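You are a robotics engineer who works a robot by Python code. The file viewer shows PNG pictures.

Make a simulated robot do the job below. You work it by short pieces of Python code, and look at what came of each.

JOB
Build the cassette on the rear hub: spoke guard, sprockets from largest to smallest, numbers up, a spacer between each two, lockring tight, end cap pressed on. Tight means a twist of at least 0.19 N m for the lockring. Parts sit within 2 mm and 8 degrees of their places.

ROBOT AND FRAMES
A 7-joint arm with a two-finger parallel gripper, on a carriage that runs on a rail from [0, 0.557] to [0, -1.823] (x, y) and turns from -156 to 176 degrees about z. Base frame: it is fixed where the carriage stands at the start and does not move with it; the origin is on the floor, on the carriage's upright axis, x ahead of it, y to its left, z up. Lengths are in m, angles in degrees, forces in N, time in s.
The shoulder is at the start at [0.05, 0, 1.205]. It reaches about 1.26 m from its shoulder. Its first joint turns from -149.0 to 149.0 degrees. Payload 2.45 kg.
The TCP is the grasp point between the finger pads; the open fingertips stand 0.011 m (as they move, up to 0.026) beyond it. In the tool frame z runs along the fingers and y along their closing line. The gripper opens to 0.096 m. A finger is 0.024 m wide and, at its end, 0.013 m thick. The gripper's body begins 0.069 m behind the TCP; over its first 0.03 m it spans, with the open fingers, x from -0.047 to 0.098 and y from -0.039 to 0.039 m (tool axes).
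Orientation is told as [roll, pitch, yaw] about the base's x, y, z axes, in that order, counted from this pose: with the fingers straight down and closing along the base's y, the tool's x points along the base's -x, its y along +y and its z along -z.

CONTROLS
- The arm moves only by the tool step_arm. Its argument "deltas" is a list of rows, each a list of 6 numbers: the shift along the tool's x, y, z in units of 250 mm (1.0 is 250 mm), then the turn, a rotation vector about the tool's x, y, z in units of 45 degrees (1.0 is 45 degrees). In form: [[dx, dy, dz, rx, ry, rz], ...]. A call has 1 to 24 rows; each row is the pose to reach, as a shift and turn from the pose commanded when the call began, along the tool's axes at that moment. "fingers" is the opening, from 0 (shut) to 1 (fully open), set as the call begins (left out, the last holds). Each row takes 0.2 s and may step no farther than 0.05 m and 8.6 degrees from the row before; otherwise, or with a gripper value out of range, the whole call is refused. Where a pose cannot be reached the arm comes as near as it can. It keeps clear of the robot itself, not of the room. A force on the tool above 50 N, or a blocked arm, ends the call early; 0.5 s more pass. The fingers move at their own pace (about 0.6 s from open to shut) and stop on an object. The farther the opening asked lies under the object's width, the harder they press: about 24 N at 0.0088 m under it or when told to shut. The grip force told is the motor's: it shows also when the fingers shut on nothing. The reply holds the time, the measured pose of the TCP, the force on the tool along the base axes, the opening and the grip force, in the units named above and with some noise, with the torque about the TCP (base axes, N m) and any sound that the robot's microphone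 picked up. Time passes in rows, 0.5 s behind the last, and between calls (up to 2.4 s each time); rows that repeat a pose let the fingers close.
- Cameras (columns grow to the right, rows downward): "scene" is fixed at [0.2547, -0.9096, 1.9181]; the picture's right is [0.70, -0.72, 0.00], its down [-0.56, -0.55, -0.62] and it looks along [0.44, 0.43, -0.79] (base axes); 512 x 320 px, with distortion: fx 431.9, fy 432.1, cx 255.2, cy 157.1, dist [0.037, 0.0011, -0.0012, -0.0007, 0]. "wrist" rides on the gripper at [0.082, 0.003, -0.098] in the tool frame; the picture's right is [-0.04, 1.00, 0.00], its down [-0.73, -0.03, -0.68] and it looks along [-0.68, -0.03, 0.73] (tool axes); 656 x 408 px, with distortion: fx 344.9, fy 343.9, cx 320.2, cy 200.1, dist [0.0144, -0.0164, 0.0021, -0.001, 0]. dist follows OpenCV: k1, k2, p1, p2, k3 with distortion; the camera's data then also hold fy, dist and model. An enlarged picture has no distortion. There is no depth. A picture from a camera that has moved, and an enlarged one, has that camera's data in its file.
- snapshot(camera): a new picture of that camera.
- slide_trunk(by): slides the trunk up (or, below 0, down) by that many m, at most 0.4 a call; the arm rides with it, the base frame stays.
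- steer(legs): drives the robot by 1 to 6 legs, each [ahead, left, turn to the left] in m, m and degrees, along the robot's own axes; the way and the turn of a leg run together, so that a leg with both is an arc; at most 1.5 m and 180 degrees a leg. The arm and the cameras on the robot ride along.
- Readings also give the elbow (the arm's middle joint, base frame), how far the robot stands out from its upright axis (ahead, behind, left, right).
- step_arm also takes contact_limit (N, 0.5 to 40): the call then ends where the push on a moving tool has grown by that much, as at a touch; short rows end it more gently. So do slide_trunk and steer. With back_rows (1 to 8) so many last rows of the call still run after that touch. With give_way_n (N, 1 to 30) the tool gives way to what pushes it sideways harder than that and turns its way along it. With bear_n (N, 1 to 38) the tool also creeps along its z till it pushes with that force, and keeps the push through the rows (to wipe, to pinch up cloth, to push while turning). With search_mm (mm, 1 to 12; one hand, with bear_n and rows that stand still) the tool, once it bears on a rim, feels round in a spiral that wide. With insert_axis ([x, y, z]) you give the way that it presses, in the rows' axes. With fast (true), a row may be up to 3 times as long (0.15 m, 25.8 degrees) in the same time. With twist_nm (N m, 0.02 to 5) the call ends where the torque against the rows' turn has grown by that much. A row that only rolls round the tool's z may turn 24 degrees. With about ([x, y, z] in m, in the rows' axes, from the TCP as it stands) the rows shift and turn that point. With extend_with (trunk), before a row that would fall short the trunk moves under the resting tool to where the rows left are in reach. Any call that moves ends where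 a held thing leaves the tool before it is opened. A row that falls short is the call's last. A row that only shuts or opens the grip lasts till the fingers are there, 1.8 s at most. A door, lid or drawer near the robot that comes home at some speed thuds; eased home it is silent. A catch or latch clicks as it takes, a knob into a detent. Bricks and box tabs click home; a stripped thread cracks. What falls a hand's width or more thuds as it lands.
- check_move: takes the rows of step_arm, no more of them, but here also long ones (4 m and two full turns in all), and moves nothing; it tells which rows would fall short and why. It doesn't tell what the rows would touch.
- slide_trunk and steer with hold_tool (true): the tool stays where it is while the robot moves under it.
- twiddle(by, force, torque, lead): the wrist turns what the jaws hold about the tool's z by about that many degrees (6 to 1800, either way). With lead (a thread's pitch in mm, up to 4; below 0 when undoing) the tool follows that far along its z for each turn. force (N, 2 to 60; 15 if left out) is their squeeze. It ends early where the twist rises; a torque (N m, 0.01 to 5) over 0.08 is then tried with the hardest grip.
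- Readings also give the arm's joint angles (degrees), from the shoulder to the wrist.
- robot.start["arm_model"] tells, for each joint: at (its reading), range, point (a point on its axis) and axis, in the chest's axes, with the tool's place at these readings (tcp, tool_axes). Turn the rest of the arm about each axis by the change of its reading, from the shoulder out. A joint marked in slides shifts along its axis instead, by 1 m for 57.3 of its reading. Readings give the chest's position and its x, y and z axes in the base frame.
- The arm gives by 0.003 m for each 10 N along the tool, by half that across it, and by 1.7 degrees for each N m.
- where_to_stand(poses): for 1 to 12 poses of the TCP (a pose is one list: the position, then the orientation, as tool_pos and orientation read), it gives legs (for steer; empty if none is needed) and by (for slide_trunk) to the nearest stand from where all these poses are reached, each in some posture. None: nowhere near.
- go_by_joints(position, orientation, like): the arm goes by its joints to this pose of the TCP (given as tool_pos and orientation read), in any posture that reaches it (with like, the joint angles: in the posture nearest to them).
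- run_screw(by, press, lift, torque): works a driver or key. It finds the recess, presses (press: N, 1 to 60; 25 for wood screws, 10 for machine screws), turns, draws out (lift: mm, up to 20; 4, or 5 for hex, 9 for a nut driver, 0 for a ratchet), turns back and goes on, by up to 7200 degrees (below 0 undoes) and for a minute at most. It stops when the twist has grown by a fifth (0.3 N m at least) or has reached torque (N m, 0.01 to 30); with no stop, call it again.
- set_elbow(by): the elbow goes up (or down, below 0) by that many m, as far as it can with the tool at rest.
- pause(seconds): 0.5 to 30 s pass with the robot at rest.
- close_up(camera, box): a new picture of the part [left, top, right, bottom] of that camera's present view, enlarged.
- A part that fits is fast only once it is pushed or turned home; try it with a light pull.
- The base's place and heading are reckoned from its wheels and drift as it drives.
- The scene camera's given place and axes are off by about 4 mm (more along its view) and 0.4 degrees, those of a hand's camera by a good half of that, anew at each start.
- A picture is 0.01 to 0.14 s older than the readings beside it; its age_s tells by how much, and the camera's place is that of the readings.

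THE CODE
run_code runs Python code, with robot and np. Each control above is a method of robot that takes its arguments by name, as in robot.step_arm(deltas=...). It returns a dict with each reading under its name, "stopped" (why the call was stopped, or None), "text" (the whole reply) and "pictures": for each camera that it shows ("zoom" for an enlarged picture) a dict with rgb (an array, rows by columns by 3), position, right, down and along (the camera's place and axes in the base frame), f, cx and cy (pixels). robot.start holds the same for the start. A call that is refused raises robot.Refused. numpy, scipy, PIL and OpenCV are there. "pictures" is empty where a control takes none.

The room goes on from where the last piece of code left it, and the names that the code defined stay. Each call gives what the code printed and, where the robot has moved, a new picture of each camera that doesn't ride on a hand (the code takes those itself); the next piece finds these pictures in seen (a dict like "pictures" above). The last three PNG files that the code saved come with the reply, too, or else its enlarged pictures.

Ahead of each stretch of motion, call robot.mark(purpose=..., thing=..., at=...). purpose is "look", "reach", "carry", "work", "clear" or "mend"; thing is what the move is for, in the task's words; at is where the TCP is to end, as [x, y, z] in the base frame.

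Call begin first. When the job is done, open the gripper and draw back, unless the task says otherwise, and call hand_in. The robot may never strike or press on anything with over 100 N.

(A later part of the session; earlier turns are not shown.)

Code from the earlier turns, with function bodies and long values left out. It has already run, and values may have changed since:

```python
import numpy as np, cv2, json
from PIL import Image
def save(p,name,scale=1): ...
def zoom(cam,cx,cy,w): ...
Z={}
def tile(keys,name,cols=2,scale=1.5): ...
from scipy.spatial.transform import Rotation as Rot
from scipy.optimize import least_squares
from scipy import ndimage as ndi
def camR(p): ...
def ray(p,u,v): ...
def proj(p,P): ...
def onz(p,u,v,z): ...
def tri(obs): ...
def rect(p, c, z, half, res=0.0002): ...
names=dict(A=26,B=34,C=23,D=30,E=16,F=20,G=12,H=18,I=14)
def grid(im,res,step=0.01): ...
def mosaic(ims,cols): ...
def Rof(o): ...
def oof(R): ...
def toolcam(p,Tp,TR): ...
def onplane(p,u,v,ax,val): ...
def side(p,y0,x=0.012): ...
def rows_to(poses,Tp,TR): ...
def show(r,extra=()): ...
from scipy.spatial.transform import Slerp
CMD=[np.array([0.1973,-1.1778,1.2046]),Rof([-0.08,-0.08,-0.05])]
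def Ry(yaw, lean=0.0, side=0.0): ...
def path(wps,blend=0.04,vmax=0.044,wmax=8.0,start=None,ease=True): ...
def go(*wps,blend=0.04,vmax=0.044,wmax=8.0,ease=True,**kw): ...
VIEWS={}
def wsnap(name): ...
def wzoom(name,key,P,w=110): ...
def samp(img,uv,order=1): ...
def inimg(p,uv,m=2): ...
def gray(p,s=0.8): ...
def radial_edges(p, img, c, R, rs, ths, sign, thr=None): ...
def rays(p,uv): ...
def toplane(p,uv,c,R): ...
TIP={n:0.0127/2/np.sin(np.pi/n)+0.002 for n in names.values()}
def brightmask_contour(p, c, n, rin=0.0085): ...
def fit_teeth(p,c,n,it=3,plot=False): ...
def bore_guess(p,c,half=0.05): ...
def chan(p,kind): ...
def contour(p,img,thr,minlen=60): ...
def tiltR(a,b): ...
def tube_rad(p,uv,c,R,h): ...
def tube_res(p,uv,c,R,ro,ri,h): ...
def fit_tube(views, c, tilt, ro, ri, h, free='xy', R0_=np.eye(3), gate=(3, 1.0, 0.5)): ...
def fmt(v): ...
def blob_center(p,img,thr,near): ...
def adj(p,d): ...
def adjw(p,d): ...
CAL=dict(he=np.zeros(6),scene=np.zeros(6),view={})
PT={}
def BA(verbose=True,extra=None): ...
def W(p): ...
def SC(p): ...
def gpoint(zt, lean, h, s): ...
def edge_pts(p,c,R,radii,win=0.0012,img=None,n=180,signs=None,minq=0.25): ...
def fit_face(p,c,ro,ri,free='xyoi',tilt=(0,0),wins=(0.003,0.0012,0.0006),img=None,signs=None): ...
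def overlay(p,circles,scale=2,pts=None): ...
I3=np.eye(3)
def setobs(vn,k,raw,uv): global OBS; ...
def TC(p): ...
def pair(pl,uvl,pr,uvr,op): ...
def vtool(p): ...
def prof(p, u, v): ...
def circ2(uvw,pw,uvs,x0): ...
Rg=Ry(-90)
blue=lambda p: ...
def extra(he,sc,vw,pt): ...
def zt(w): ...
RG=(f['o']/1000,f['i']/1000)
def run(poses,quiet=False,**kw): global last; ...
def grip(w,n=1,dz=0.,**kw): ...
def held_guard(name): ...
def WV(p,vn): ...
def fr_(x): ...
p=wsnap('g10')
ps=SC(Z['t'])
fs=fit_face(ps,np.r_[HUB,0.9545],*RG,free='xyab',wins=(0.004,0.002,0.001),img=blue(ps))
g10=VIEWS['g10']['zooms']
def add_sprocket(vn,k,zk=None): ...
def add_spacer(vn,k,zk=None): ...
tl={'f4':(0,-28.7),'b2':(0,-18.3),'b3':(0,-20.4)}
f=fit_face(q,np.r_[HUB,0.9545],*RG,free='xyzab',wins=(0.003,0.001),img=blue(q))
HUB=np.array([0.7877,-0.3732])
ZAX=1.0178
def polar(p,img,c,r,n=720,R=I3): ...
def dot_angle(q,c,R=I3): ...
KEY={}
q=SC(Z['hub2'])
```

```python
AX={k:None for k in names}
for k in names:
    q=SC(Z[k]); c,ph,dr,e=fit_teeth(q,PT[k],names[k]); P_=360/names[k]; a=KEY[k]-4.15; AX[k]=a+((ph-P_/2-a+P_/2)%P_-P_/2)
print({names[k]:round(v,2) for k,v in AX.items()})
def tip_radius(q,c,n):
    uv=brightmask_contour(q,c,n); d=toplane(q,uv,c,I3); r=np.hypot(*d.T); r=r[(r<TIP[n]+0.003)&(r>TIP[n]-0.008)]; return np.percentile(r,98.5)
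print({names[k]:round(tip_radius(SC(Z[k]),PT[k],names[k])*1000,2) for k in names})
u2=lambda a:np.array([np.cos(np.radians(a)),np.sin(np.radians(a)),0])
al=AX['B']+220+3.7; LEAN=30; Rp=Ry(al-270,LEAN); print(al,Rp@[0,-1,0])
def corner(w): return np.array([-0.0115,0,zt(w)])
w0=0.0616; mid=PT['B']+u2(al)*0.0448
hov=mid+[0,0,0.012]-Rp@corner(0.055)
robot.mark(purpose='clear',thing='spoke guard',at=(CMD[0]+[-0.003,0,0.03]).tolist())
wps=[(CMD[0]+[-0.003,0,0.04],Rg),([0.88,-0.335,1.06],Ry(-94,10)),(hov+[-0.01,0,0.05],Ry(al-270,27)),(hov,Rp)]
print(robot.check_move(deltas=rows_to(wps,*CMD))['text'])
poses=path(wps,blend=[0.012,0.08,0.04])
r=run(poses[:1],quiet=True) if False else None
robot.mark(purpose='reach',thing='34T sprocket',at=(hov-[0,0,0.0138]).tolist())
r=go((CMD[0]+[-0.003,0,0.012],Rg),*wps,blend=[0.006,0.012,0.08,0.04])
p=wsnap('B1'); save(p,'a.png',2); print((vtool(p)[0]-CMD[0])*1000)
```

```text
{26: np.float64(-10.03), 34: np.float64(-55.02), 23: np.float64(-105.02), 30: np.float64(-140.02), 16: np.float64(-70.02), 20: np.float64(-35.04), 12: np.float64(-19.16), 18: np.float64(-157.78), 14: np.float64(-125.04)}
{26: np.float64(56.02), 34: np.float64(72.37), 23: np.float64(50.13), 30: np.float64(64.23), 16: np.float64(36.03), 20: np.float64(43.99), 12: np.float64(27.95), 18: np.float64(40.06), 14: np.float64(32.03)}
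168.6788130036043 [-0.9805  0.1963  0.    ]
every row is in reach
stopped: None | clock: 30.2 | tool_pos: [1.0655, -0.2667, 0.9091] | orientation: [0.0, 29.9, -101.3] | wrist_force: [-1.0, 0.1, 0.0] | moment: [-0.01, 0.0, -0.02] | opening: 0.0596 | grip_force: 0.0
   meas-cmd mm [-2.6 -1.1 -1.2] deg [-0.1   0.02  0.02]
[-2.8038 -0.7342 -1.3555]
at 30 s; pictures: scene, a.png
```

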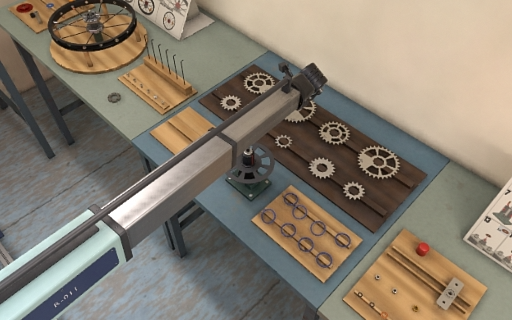

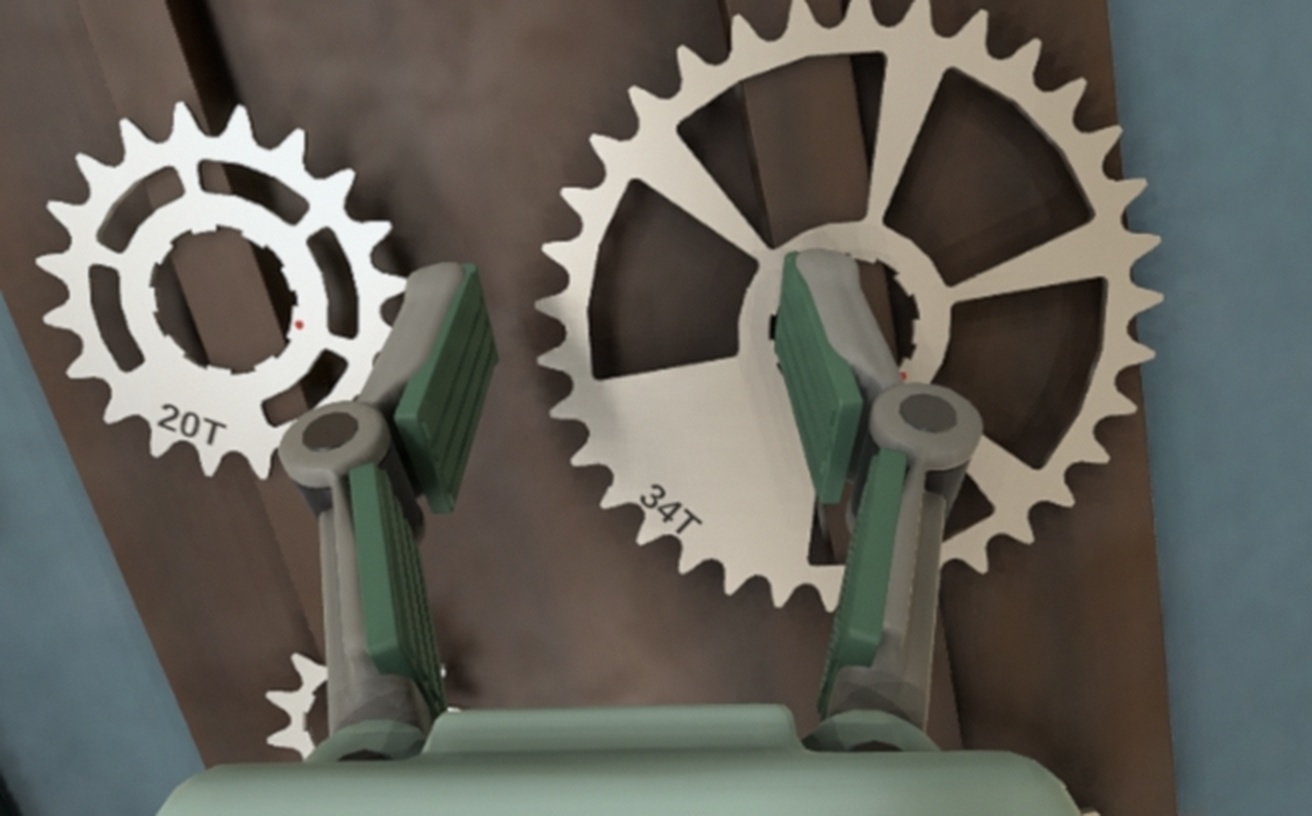

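```python
RT={26:56.2,34:72.37,23:50.13,30:64.28,16:36.05,20:44.08,12:28.0,18:40.06,14:32.03}
def learn_profile(q,c,n,ph,K=8):
    uv=brightmask_contour(q,c,n); d=toplane(q,uv,c,I3)*1000; r=np.hypot(*d.T); th=np.arctan2(d[:,1],d[:,0])-np.radians(ph)
    m=(r>RT[n]-7.6)&(r<RT[n]+0.8); r,th=r[m],th[m]; A=np.column_stack([np.cos(k*n*th) for k in range(K)]); w=np.ones_like(r)
    for _ in range(8):
        co=np.linalg.lstsq(A*w[:,None],r*w,rcond=None)[0]; w=1/np.sqrt(1+((A@co-r)/0.3)**2)
    return co
PROF={}
for k,n in names.items():
    q=SC(Z[k]); c,ph,dr,e=fit_teeth(q,PT[k],n); PROF[n]=learn_profile(q,c,n,ph); print(n,PROF[n].round(2))
def outline(n,per=14):
    th=(np.arange(n*per)+0.5)/(n*per)*2*np.pi; co=PROF[n]
    r=sum(c*np.cos(k*n*th) for k,c in enumerate(co)); dr=sum(-c*k*n*np.sin(k*n*th) for k,c in enumerate(co))
    th=th+np.pi/n   # frame: x axis through a tooth gap
    P=np.c_[r*np.cos(th),r*np.sin(th),0*r]/1000; T=np.c_[dr*np.cos(th)-r*np.sin(th),dr*np.sin(th)+r*np.cos(th)]; T/=np.linalg.norm(T,axis=1)[:,None]
    return P,np.c_[T[:,1],-T[:,0],0*r]
def poseR(x): return tiltR(x[3],x[4])@Rot.from_euler('z',x[5],degrees=True).as_matrix()
def fit_model(qs,P,N,x0,free=(0,1,2,3,4,5),wins=(2.0,1.0,0.6,0.4),sign=-1,imgf=gray,minq=0.3,grow=True):
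    x=np.array(x0,float); free=list(free); imgs=[imgf(q) for q in qs]; g0=0.
    for w in wins:
        R=poseR(x); X=x[:3]/1000+P@R.T; Nn=N@R.T; s=np.linspace(-w,w,31)/1000; D=[]
        for q,img in zip(qs,imgs):
            pts=X[:,None]+s[None,:,None]*Nn[:,None]; uv=proj(q,pts.reshape(-1,3)).reshape(len(X),31,2); ok=inimg(q,uv).all(1)
            g=np.gradient(ndi.gaussian_filter1d(samp(img,uv),1.0,axis=1),axis=1); g=np.abs(g) if sign==0 else sign*g
            im=g.argmax(1); i=np.clip(im,1,29); a=np.arange(len(X)); y0,y1,y2=g[a,i-1],g[a,i],g[a,i+1]
            ok&=(im>0)&(im<30)
            if ok.sum()<5: continue
            ok&=y1>minq*np.percentile(y1[ok],75)
            d=s[i]+np.clip(0.5*(y0-y2)/(y0-2*y1+y2-1e-9),-1,1)*(s[1]-s[0]); D.append((q,proj(q,(X+d[:,None]*Nn)[ok]),ok))
        def f(y):
            xx=x.copy(); xx[free]=y[:len(free)]; R=poseR(xx)
            e=np.concatenate([((toplane(q,uv,xx[:3]/1000,R)-P[ok,:2])*N[ok,:2]).sum(1)*1000 for q,uv,ok in D])
            return np.r_[e-y[-1],y[-1]*(0.3 if grow else 100)]
        s_=least_squares(f,np.r_[x[free],0.],loss='cauchy',f_scale=w/5); x[free]=s_.x[:-1]
    return x,dict(e=round(float(np.median(np.abs(s_.fun))),3),n=len(s_.fun),of=len(P)*len(qs),grow=round(float(s_.x[-1]),3))
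def ovl(q,P,x,scale=2): return overlay(q,[],scale,proj(q,x[:3]/1000+P@poseR(x).T))
def spr_zooms(vn,key,c,n):
    p=W(VIEWS[vn]); th=np.linspace(0,2*np.pi,40); uv=proj(p,c+(RT[n]/1000+0.005)*np.c_[np.cos(th),np.sin(th),0*th]); lo=np.clip(uv.min(0),0,None); hi=np.minimum(uv.max(0),[656,408]); w=min(656,max(hi[0]-lo[0],(hi[1]-lo[1])*656/408,110))
    return wzoom(vn,key,tuple((lo+hi)/2),w)
pv,Rv=vtool(VIEWS['B1'])
for k in 'BF':
    n=names[k]; raw=spr_zooms('B1',k,PT[k],n); q=W(raw); P,N=outline(n)
    x,i=fit_model([q],P,N,[*PT[k]*1000,0,0,AX[k]],free=(0,1,5),wins=(3,2,1,0.5)); print(k,x,i)
    x,i=fit_model([q],P,N,x); print(k,x,i,'tool',Rv.T@(x[:3]/1000-pv)*1000); setobs('B1',k,raw,proj(q,x[:3]/1000)[0])
    if k=='B': xB=x; Image.fromarray(ovl(q,P,x)).save('a.png')
```

```text
26 [51.24  3.59  1.13  0.15 -0.03 -0.05  0.02  0.03]
34 [67.51  3.65  1.11  0.16 -0.04 -0.07  0.03  0.03]
23 [45.33  3.68  1.09  0.16 -0.05 -0.06  0.03  0.03]
30 [59.42  3.67  1.11  0.15 -0.04 -0.07  0.03  0.03]
16 [31.2   3.65  1.1   0.18 -0.04 -0.06  0.02  0.03]
20 [39.2   3.64  1.11  0.15 -0.05 -0.06  0.03  0.03]
12 [23.16  3.65  1.11  0.18 -0.04 -0.06  0.01  0.02]
18 [35.27  3.68  1.09  0.17 -0.06 -0.05  0.03  0.03]
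14 [27.24  3.68  1.1   0.17 -0.06 -0.06  0.03  0.03]
B [1112.7265 -273.7883  874.1043    0.        0.      -55.0726] {'e': 0.115, 'n': 444, 'of': 476, 'grow': -0.121}
B [1113.0164 -274.02    872.807    -0.0316   -0.0142  -55.088 ] {'e': 0.046, 'n': 448, 'of': 476, 'grow': 0.242} tool [-16.3991  48.2405  32.2727]
F [ 974.065  -234.0151  874.1132    0.        0.      -35.0559] {'e': 0.057, 'n': 238, 'of': 280, 'grow': 0.013}
F [ 973.3437 -233.9428  872.9888    0.005    -0.1364  -35.0719] {'e': 0.037, 'n': 239, 'of': 280, 'grow': 0.218} tool [ -6.1548 -96.5971  37.9148]
at 30 s; pictures: a.png
```

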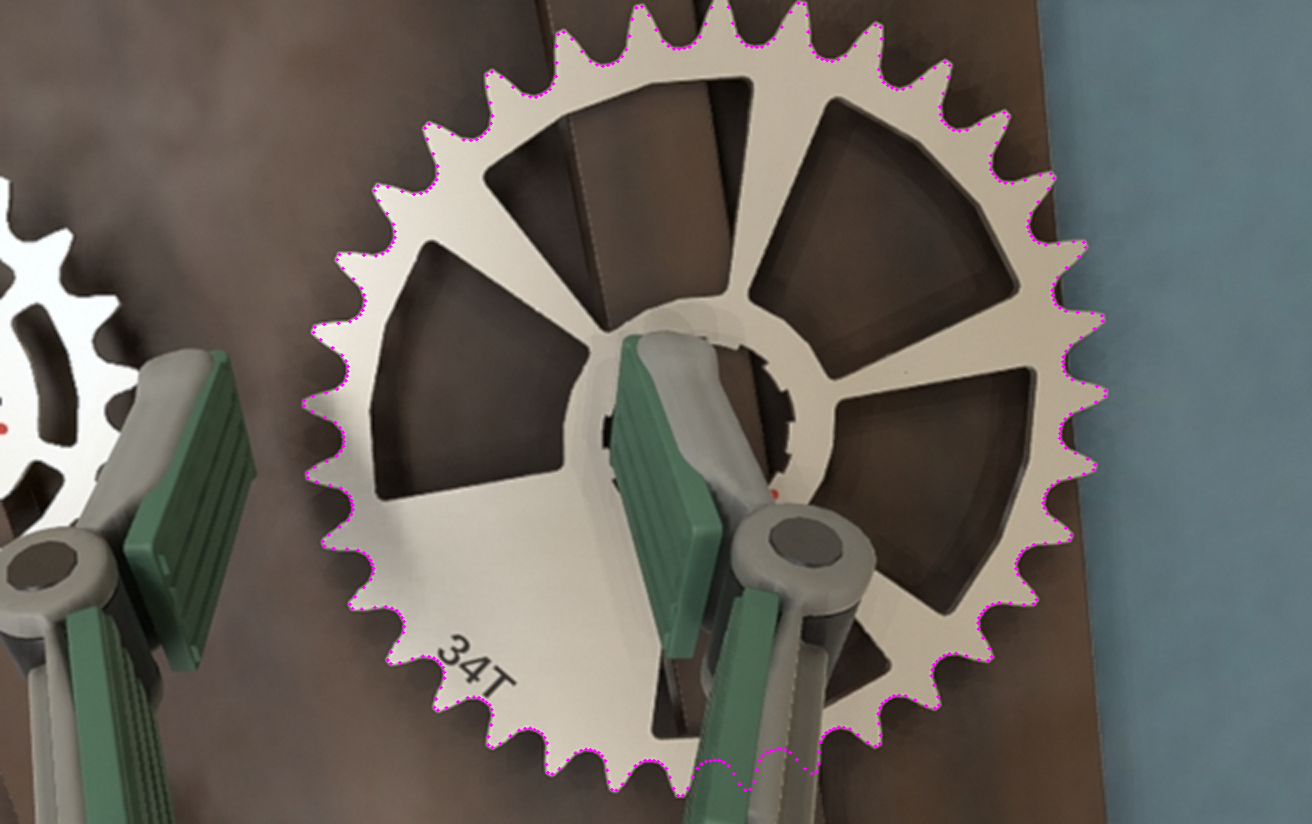

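```python
cB=xB[:3]/1000; mid=cB+u2(al)*0.0448
d=mid-[0,0,0.0018]-(pv+Rv@corner(0.0596)); print(d*1000)
tgt=CMD[0]+d
r=go((tgt+[0,0,0.005],Rp),(tgt-[0,0,0.003],Rp),blend=0.002,vmax=0.003,ease=False,contact_limit=3)
p=wsnap('B2'); pv,Rv=vtool(p); print((pv-CMD[0])*1000)
raw=spr_zooms('B2','B',cB,34); q=W(raw); P,N=outline(34); xB,i=fit_model([q],P,N,xB); print(xB,i,'tool',Rv.T@(xB[:3]/1000-pv)*1000)
def corner_rel(x,pv,Rv,w,al):
    d=(pv+Rv@(corner(w)+[0,w/2,0])-x[:3]/1000)*1000; return np.array([d@u2(al),d@u2(al-90),d[2]])
print('inner corner: radial, toward camera side, height',corner_rel(xB,pv,Rv,0.0596,al))
wzoom('B2','fr',(395,170),110); wzoom('B2','fl',(245,175),110)
Image.fromarray(mosaic([cv2.resize(VIEWS['B2']['zooms'][k]['rgb'],None,fx=1.2,fy=1.2,interpolation=cv2.INTER_CUBIC) for k in ('fl','fr')],2)).save('b.png')
```

```text
[  3.7042   0.944  -14.565 ]
stopped: stopped in row 7: the force on the tool changed by as much as was asked; the commanded pose now lies on the row's line, as far along as the tool got | clock: 32.5 | tool_pos: [1.0703, -0.2631, 0.8957] | orientation: [0.2, 29.9, -101.3] | wrist_force: [-0.2, -0.4, 0.5] | moment: [0.0, -0.04, 0.06] | opening: 0.0596 | grip_force: 0.4
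   meas-cmd mm [-1.5  1.6  0. ] deg [-0.13 -0.15 -0.08]
[-0.813   0.7263  0.5625]
[1113.1825 -273.916   873.9566   -0.0561    0.0539  -55.0751] {'e': 0.043, 'n': 441, 'of': 476, 'grow': 0.236} tool [-12.4274  43.24    18.6872]
inner corner: radial, toward camera side, height [13.4368  1.6393 -1.0017]
at 32 s; pictures: scene, b.png
```

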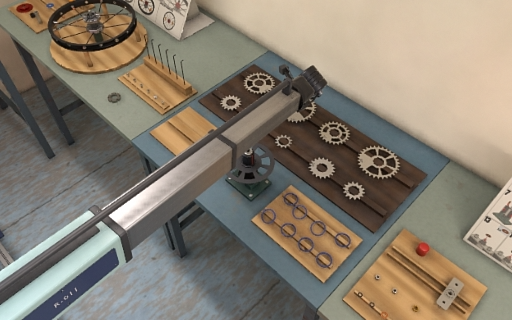

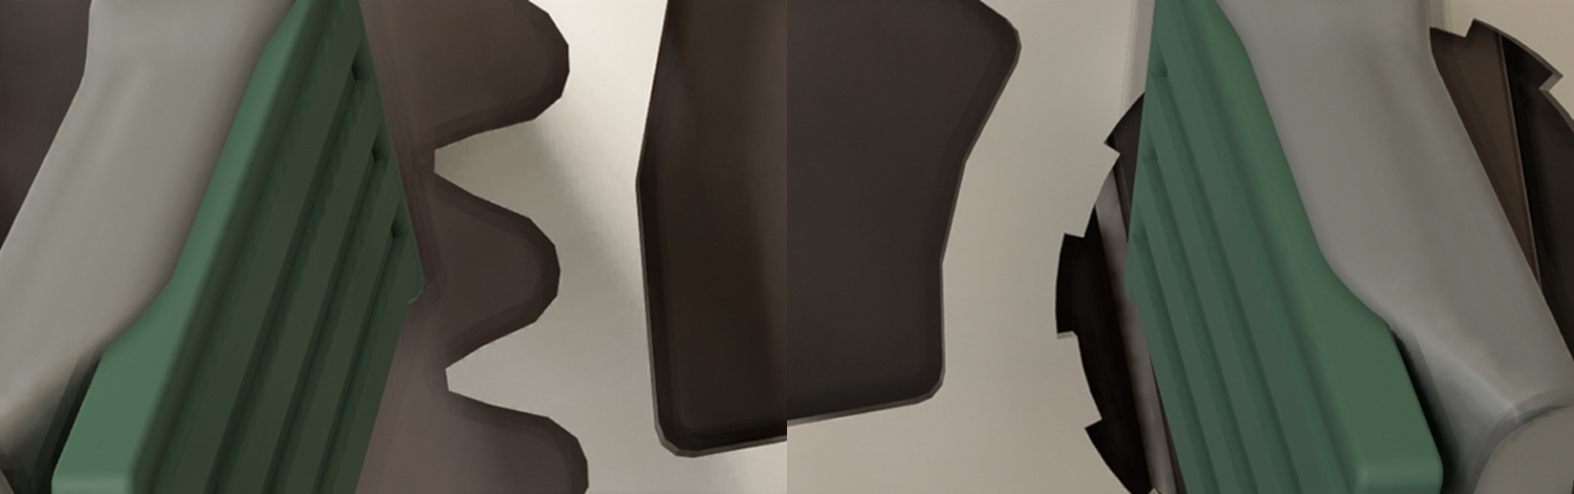

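```python
def held(vn,k,x0,verbose=True,free=(0,1,2,3,4,5),wins=(2,1,0.6,0.4)):
    p=wsnap(vn); pv,Rv=vtool(p); n=names[k]; raw=spr_zooms(vn,k,x0[:3]/1000,n); q=W(raw); P,N=outline(n)
    x,i=fit_model([q],P,N,x0,free=free,wins=wins); t=Rv.T@(x[:3]/1000-pv)
    if verbose: print(vn,'view-cmd',((pv-CMD[0])*1000).round(2),'pose',x.round(2),i,'tool',(t*1000).round(2))
    return x,(t,Rv.T@poseR(x)),pv,Rv
def predict(H,pv=None,Rv=None):
    if pv is None: pv,Rv=CMD
    R=Rv@H[1]; nz=R[:,2]; ax=np.cross([0,0,1],nz); ab=np.degrees(ax/max(np.linalg.norm(ax),1e-12)*np.arccos(np.clip(nz[2],-1,1)))
    Rz=tiltR(ab[0],ab[1]).T@R; return np.r_[(pv+Rv@H[0])*1000,ab[0],ab[1],np.degrees(np.arctan2(Rz[1,0],Rz[0,0]))]
def fingers_pic(vn,name,uvl=(250,175),uvr=(392,170)):
    wzoom(vn,'fr',uvr,110); wzoom(vn,'fl',uvl,110)
    Image.fromarray(mosaic([cv2.resize(VIEWS[vn]['zooms'][k]['rgb'],None,fx=1.2,fy=1.2,interpolation=cv2.INTER_CUBIC) for k in ('fl','fr')],2)).save(name)
r=run([(CMD[0]+u2(al)*0.0013-u2(al-90)*0.0013,Rp)])
xB,H,pv,Rv=held('B3','B',xB); cr=corner_rel(xB,pv,Rv,0.0596,al); print(cr); fingers_pic('B3','a.png')
if abs(cr[1]-0.2)<0.7:
    r=run([(CMD[0]-Rp[:,2]*0.0003,Rp)],fingers=0.0500/0.096)
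    xB,H,pv,Rv=held('B4','B',xB); print(corner_rel(xB,pv,Rv,r['opening'],al)); fingers_pic('B4','b.png')
```

```text
stopped: None | clock: 33.1 | tool_pos: [1.0685, -0.2652, 0.8963] | orientation: [0.2, 29.9, -101.3] | wrist_force: [0.2, 0.2, 2.0] | moment: [0.0, -0.09, 0.02] | opening: 0.0596 | grip_force: 0.3
   meas-cmd mm [-1.8  0.5  0.6] deg [-0.13 -0.15 -0.08]
B3 view-cmd [-0.81  1.63 -0.36] pose [1112.88 -273.07  873.07   -0.04    0.01  -54.93] {'e': 0.042, 'n': 441, 'of': 476, 'grow': 0.239} tool [-11.52  44.24  19.2 ]
[14.4398  0.5563 -1.0175]
stopped: None | clock: 33.6 | tool_pos: [1.0696, -0.267, 0.8964] | orientation: [0.5, 29.9, -101.0] | wrist_force: [1.1, -0.9, 3.1] | moment: [-0.01, -0.09, 0.02] | opening: 0.0525 | grip_force: 5.4
   meas-cmd mm [-0.7 -1.1  0.4] deg [-0.18 -0.41  0.07]
B4 view-cmd [-1.03 -0.44  1.78] pose [1112.39 -274.62  874.5    -0.07   -0.23  -55.18] {'e': 0.043, 'n': 434, 'of': 476, 'grow': 0.248} tool [-11.43  43.77  20.59]
[17.5092  0.5533 -1.1748]
at 34 s; pictures: scene, a.png, b.png
```

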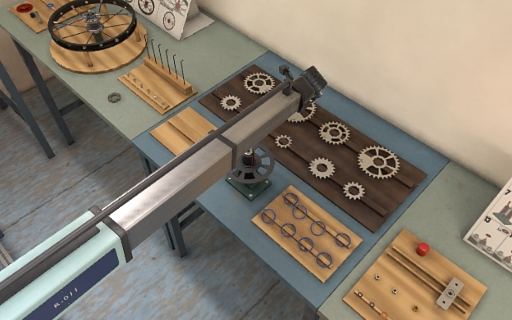

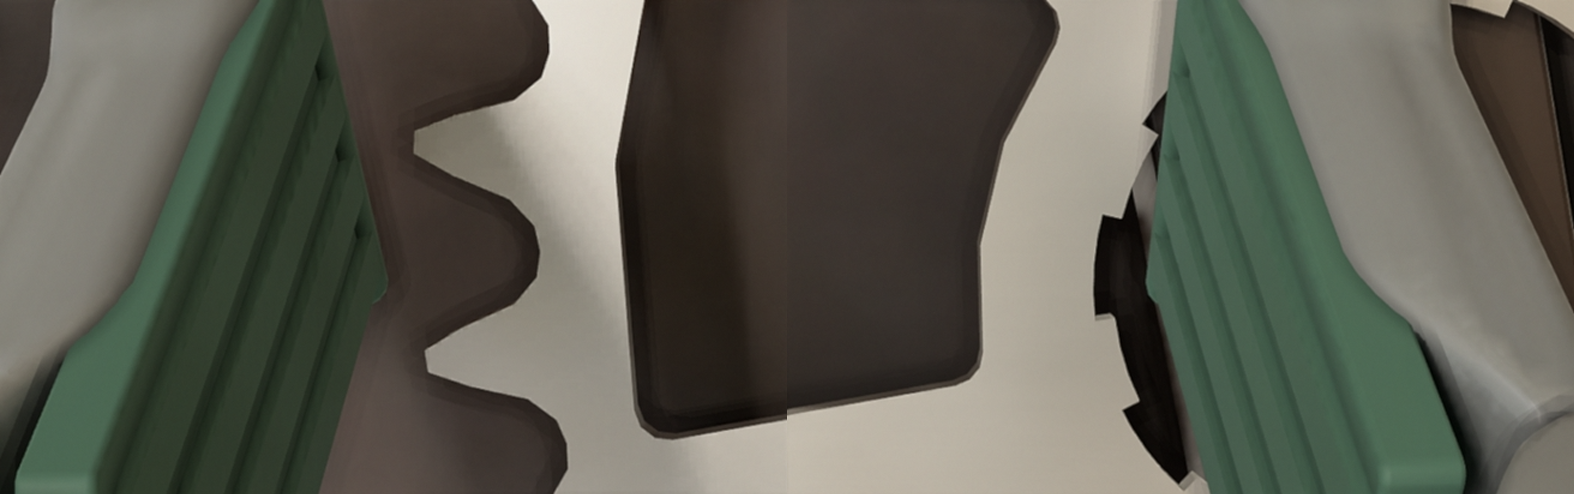

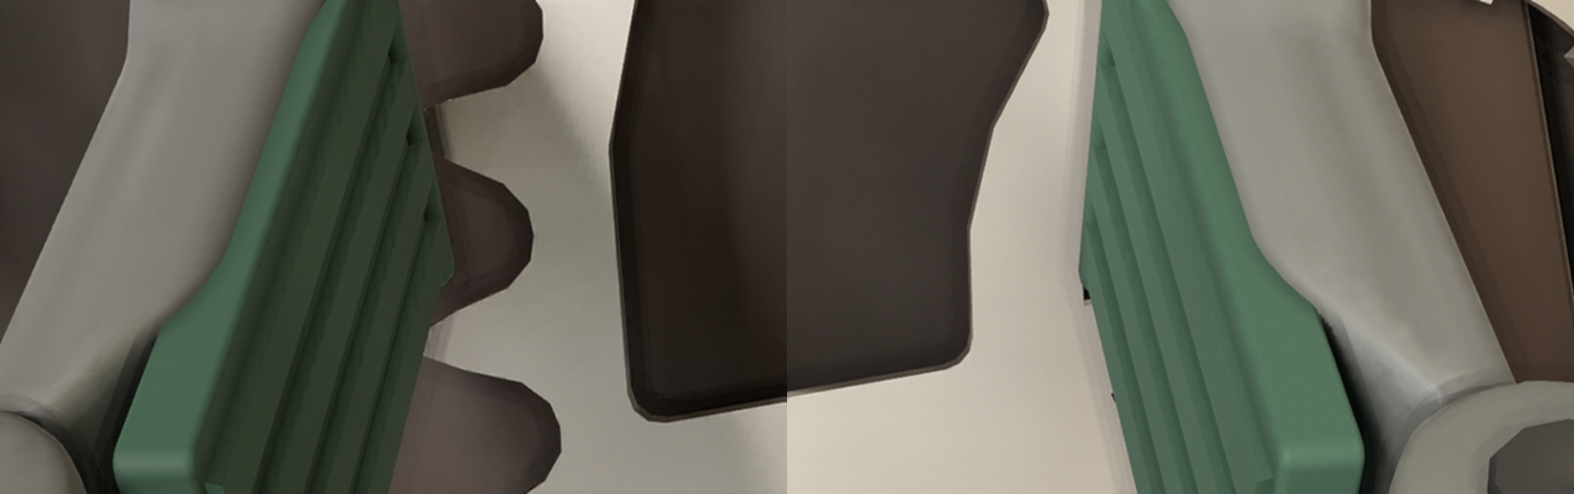

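```python
robot.mark(purpose='carry',thing='34T sprocket',at=[0.757,-0.34,1.03])
r=go((CMD[0]+[0,0,0.008],Rp),vmax=0.006)
xB,H,pv,Rv=held('B5','B',predict(H),wins=(3,2,1,0.6,0.4)); print(corner_rel(xB,pv,Rv,r['opening'],al)); fingers_pic('B5','b.png')
```

```text
stopped: None | clock: 34.8 | tool_pos: [1.0704, -0.2649, 0.9034] | orientation: [0.1, 29.9, -101.3] | wrist_force: [0.5, -0.3, -1.6] | moment: [0.03, 0.06, 0.05] | opening: 0.0525 | grip_force: 5.1
   meas-cmd mm [ 0.1  1.  -0.6] deg [-0.12 -0.07 -0.03]
B5 view-cmd [-0.75  0.68 -0.91] pose [1112.51 -273.37  879.57   -0.      0.07  -55.05] {'e': 0.046, 'n': 431, 'of': 476, 'grow': 0.246} tool [-11.43  43.73  20.56]
[17.4833  0.5248 -1.094 ]
at 35 s; pictures: scene, b.png
```

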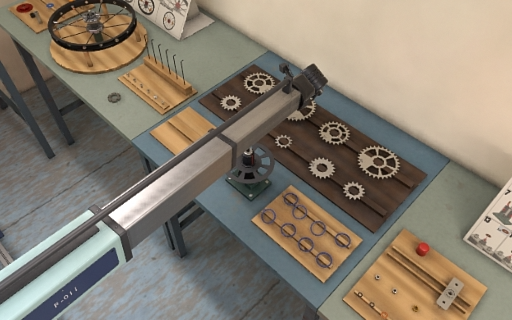

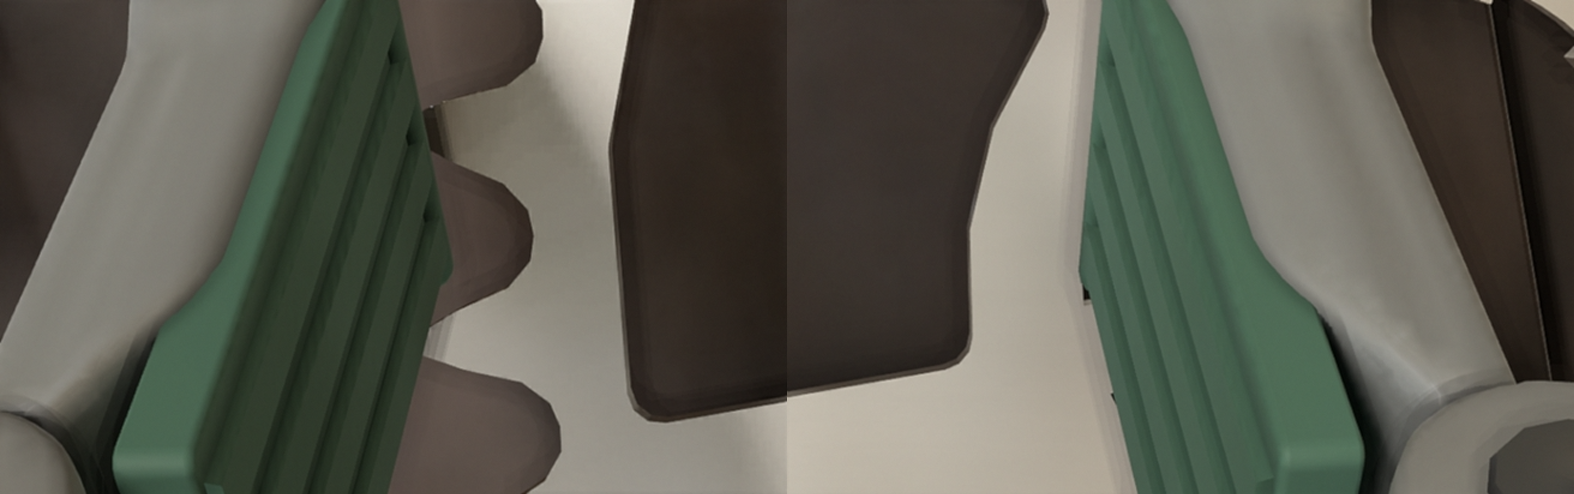

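```python
HUBA=-89.9
def tool_for(H,c,ang=HUBA):
    R=Rot.from_euler('z',ang,degrees=True).as_matrix()@H[1].T; return np.array(c)-R@H[0],R
def sl_(Ra,Rb,t): return Slerp([0,1],Rot.from_matrix([Ra,Rb]))(t).as_matrix()
tp,Rh=tool_for(H,np.r_[HUB,1.0255]); print(tp,oof(Rh))
robot.mark(purpose='carry',thing='34T sprocket',at=tp.tolist())
c0=CMD[0].copy()
wps=[(c0+[-0.02,-0.005,0.10],sl_(Rp,Rh,0.15)),(np.r_[0.6*tp[:2]+0.4*c0[:2],tp[2]+0.025],sl_(Rp,Rh,0.7)),(tp+[0,0,0.018],Rh),(tp,Rh)]
print(robot.check_move(deltas=rows_to(wps,*CMD))['text'])
r=go(*wps,blend=[0.06,0.06,0.018],vmax=0.032,wmax=6)
xB,H2,pv,Rv=held('B6','B',predict(H),wins=(3,2,1,0.6,0.4)); print(corner_rel(xB,pv,Rv,r['opening'],al-34.85))
save(VIEWS['B6'],'a.png',2); z=wzoom('B6','axle',np.r_[HUB,1.012],110); q=W(z)
Image.fromarray(overlay(q,[(np.r_[HUB,ZAX],I3,0.003),(np.r_[HUB,ZAX-0.002],I3,0.0049),(np.r_[HUB,1.003],I3,0.0049),(np.r_[HUB,1.0012],I3,0.0124)])).save('b.png')
```

```text
[ 0.7571 -0.3419  1.0489] [   0.1356   29.948  -136.0373]
every row is in reach
stopped: None | clock: 38.2 | tool_pos: [0.7563, -0.3418, 1.0492] | orientation: [0.0, 30.0, -135.9] | wrist_force: [0.0, 0.4, -1.4] | moment: [0.03, 0.01, 0.02] | opening: 0.0525 | grip_force: 5.7
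   meas-cmd mm [-0.8  0.1  0.3] deg [0.12 0.04 0.2 ]
B6 view-cmd [-0.9  -0.58  1.71] pose [ 786.9  -373.64 1026.98    0.17    0.04  -89.7 ] {'e': 0.05, 'n': 424, 'of': 476, 'grow': 0.229} tool [-11.47  43.77  20.63]
[17.5278  0.4608 -0.9743]
at 38 s; pictures: scene, a.png, b.png
```

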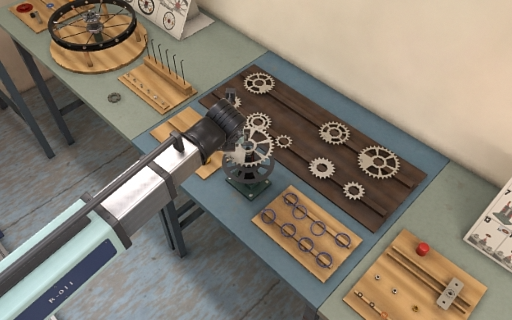

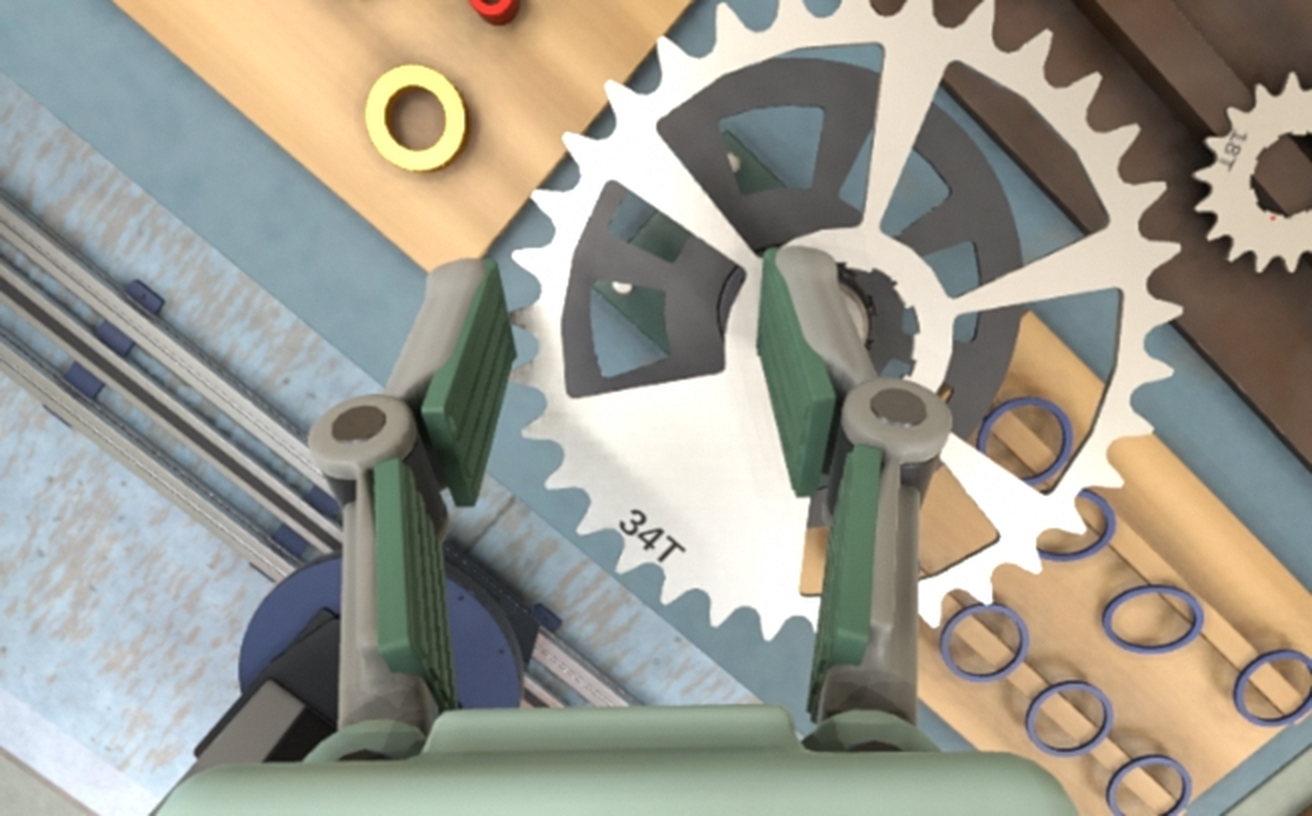

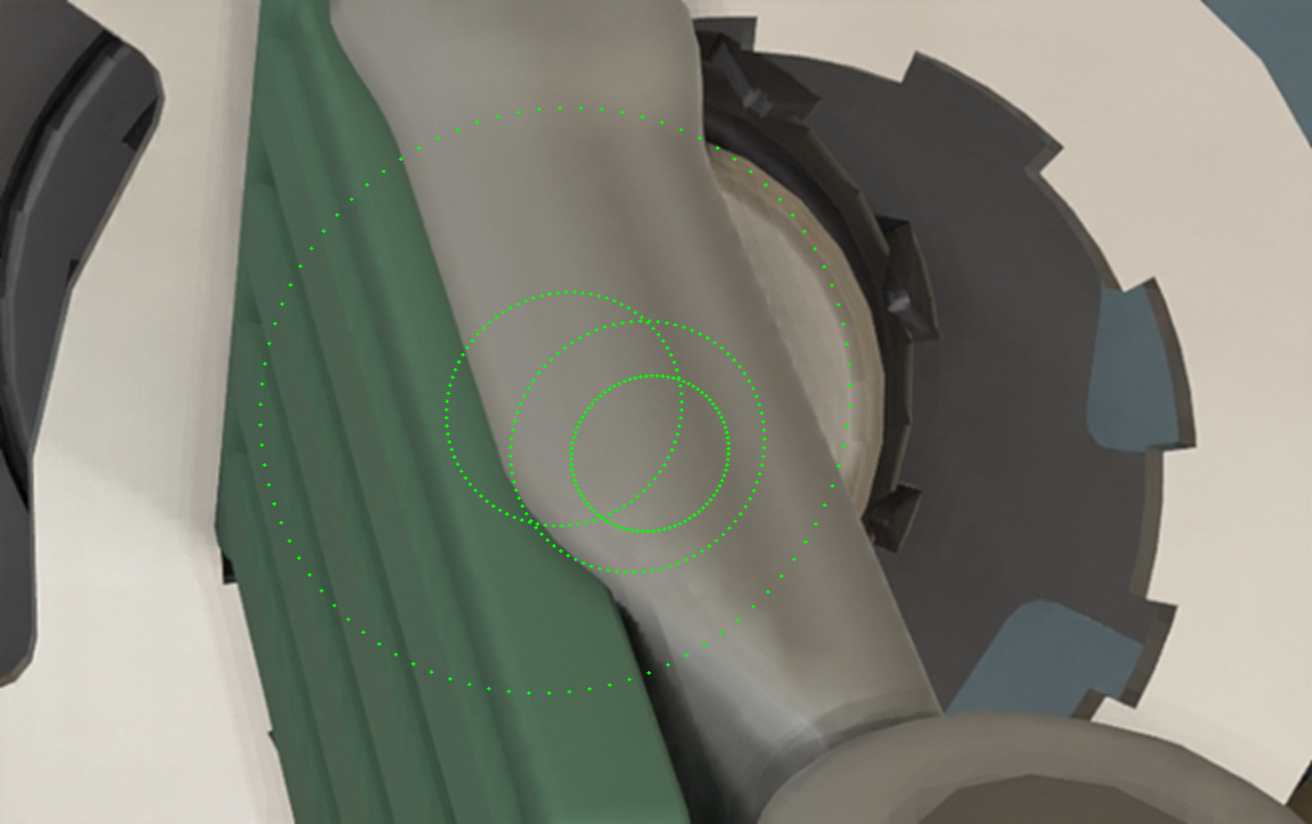

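```python
ONBOARD=set(names)-{'B'}|{'f1','f2','f3','f4','b1','b2','b3','b4','lock'}
def measure_map(vn,skip=()):
    p=W(VIEWS[vn]); out=[]
    for k in sorted(ONBOARD):
        if k in skip: continue
        c=PT[k]; cc=camR(p)@(c-p['position'])
        if cc[2]<0.05: continue
        u,v=proj(p,c)[0]
        if not(8<u<648 and 8<v<345): continue
        rad=RT[names[k]]/1000 if k in names else 0.021
        th=np.linspace(0,2*np.pi,24); uv=proj(p,c+(rad+0.004)*np.c_[np.cos(th),np.sin(th),0*th]); ext=uv.max(0)-uv.min(0)
        raw=wzoom(vn,k,(u,v),float(np.clip(max(ext[0],ext[1]*1.61),110,400))); q=W(raw)
        try:
            if k in names:
                P,N=outline(names[k]); x,i=fit_model([q],P,N,[*c*1000,0,0,AX[k]],free=(0,1,5),wins=(3,2,1,0.5)); cf=x[:3]/1000; good=i['e']<0.1 and i['n']>0.5*i['of']; info=i
            elif k=='lock':
                f=fit_face(q,c,0.0205,0.0131,signs=(-1,1),wins=(0.003,0.0015,0.0008)); cf=f['c']; good=f['e']<0.08 and f['n']>200 and abs(f['o']-20.5)<0.5; info=fmt(f)
            else:
                uvc=contour(q,chan(q,'blue'),2); f=fit_tube([(q,uvc)],c,tl.get(k,(0,0)),0.0208,0.01785,0.0021,free='xyoi',gate=(3,1.5,0.6)); cf=f['c']
                d=toplane(q,uvc,cf,I3); rr=np.hypot(*d.T); cov=len(set((np.degrees(np.arctan2(d[:,1],d[:,0]))[(rr>0.015)&(rr<0.023)]//15).astype(int)))
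                good=f['e']<0.15 and cov>=17 and abs(f['o']-20.8)<0.4 and abs(f['i']-17.85)<0.4; info=fmt(f)
        except Exception as ex: good=False; info=str(ex); cf=c
        if good: out.append((k,raw,proj(q,cf)[0],cf))
    return out
def localize(vn,obs=None,verbose=True):
    obs=measure_map(vn) if obs is None else obs
    def f(d):
        r=[]
        for k,raw,uv,_ in obs:
            q=adjw(W(raw),d); c=camR(q)@(PT[k]-q['position']); r+=list((c[:2]-(uv-[q['cx'],q['cy']])/q['f']*c[2])*1000/0.2)
        return np.r_[r,d[:3]/1.0,d[3:]/0.08]
    s=least_squares(f,np.zeros(6),loss='soft_l1',f_scale=2.0); CAL['view'][vn]=s.x
    for k,raw,uv,_ in obs: setobs(vn,k,raw,uv)
    if verbose: print(vn,'loc',s.x.round(2),[o[0] for o in obs],'max res mm',round(float(np.abs(s.fun[:-6]).max()*0.2),2) if obs else None)
    return s.x
def world(vn,x):
    d=CAL['view'][vn]; o=W(VIEWS[vn])['position']; R=Rot.from_rotvec(d[3:],degrees=True).as_matrix()
    y=np.array(x,float); y[:3]=(o+R@(x[:3]/1000-o))*1000+d[:3]; y[3:]+=d[3:]; return y
localize('B6'); xw=world('B6',xB); print('held',xw.round(2),'offset',(xw[:2]-HUB*1000).round(2))
raw=wzoom('B6','gh',(385,120),300); q=WV(raw,'B6'); f=fit_face(q,PT['gh'],*RG,free='xy',wins=(0.0015,0.0007),img=blue(q)); print('guard',fmt(f),PT['gh'])
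Z['t']=zoom('scene',255,148,86); ps=SC(Z['t']); P,N=outline(34); xs,i=fit_model([ps],P,N,xw,free=(0,1,5)); print('scene',xs.round(2),i)
Image.fromarray(ovl(ps,P,xs)).save('a.png')
q=WV(VIEWS['B6']['zooms']['axle'],'B6')
def hub_circles(): return [(np.r_[HUB,1.0012],I3,0.0124),(np.r_[HUB,0.9567],I3,0.0200)]
tips=np.array([np.r_[HUB,0.9953]+0.0157*u2(a) for a in 90.2+40*np.arange(9)])
Image.fromarray(overlay(q,hub_circles(),2,proj(q,tips))).save('b.png')
```

```text
B6 loc [-0.26  1.04 -0.38  0.01 -0.01 -0.07] ['H', 'b1', 'b2', 'b3', 'b4', 'f3', 'lock'] max res mm 0.12
held [ 786.61 -372.58 1026.59    0.18    0.04  -89.77] offset [-1.09  0.62]
guard x=787.46 y=-374.50 z=954.71 a=0.00 b=0.00 o=75.08 i=21.47 h=0.00 e=0.09 n=60 [ 0.7876 -0.3731  0.9547]
scene [ 786.73 -372.09 1026.59    0.18    0.04  -89.7 ] {'e': 0.093, 'n': 283, 'of': 476, 'grow': 0.182}
at 38 s; pictures: a.png, b.png
```

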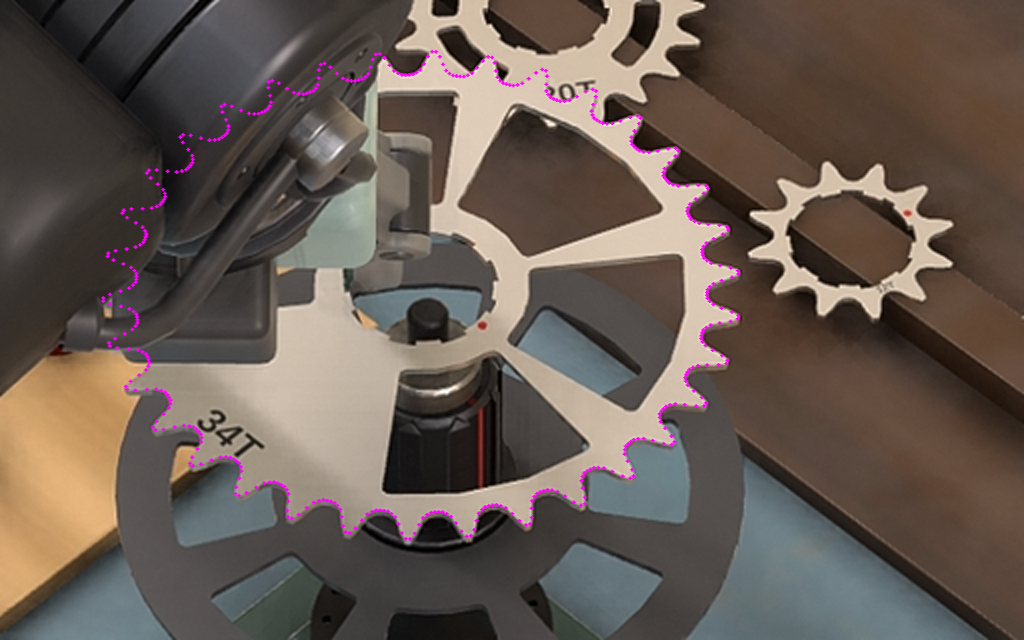

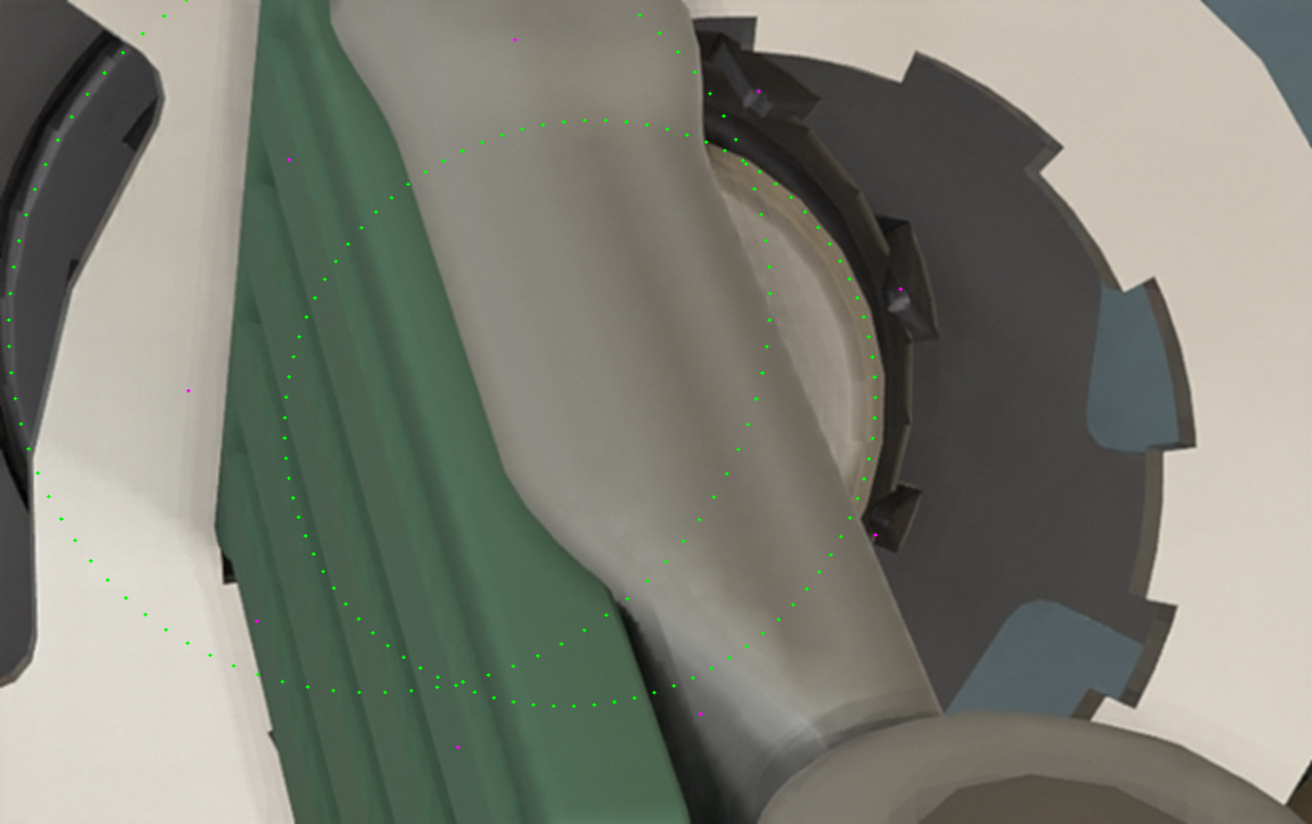

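```python
ah=al-34.85; c0=CMD[0].copy(); sh=-u2(ah)*0.0008
r=go((c0+sh+[0,0,-0.003],Rh),(c0+sh+[0,0,-0.0212],Rh),blend=0.001,vmax=0.004,ease=False,contact_limit=3)
xB,H2,pv,Rv=held('B7','B',predict(H2),wins=(3,2,1,0.6,0.4)); localize('B7'); xw=world('B7',xB); o=xw[:2]-HUB*1000; print('held',xw.round(2),'offset',o.round(2),'radial',o@u2(ah)[:2],'lat',o@u2(ah-90)[:2])
Z['t']=zoom('scene',255,152,86); ps=SC(Z['t']); xs,i=fit_model([ps],P,N,xw,free=(0,1,5)); print('scene',xs.round(2),i); save(Z['t'],'a.png',2)
z=wzoom('B7','axle',np.r_[HUB,1.0],110); q=WV(z,'B7'); Image.fromarray(overlay(q,hub_circles(),2,proj(q,tips))).save('b.png')
```

```text
stopped: None | clock: 39.9 | tool_pos: [0.7553, -0.3431, 1.028] | orientation: [0.0, 30.0, -135.9] | wrist_force: [-1.3, -1.3, -1.4] | moment: [-0.02, 0.04, -0.01] | opening: 0.0525 | grip_force: 5.3
   meas-cmd mm [-2.3 -0.6  0.3] deg [0.12 0.04 0.2 ]
B7 view-cmd [-1.93  0.34 -0.29] pose [ 786.42 -373.32 1003.97    0.1    -0.02  -89.77] {'e': 0.047, 'n': 423, 'of': 476, 'grow': 0.207} tool [-11.38  43.75  20.55]
B7 loc [ 0.22  0.08  0.5   0.02 -0.    0.02] ['b2', 'b3', 'f3', 'lock'] max res mm 0.06
held [ 786.67 -373.2  1004.47    0.11   -0.03  -89.74] offset [-1.03  0.  ] radial 0.7189656896397024 lat -0.7429968560161634
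scene [ 786.98 -373.03 1004.47    0.11   -0.03  -89.72] {'e': 0.081, 'n': 324, 'of': 476, 'grow': 0.136}
at 40 s; pictures: scene, a.png, b.png
```

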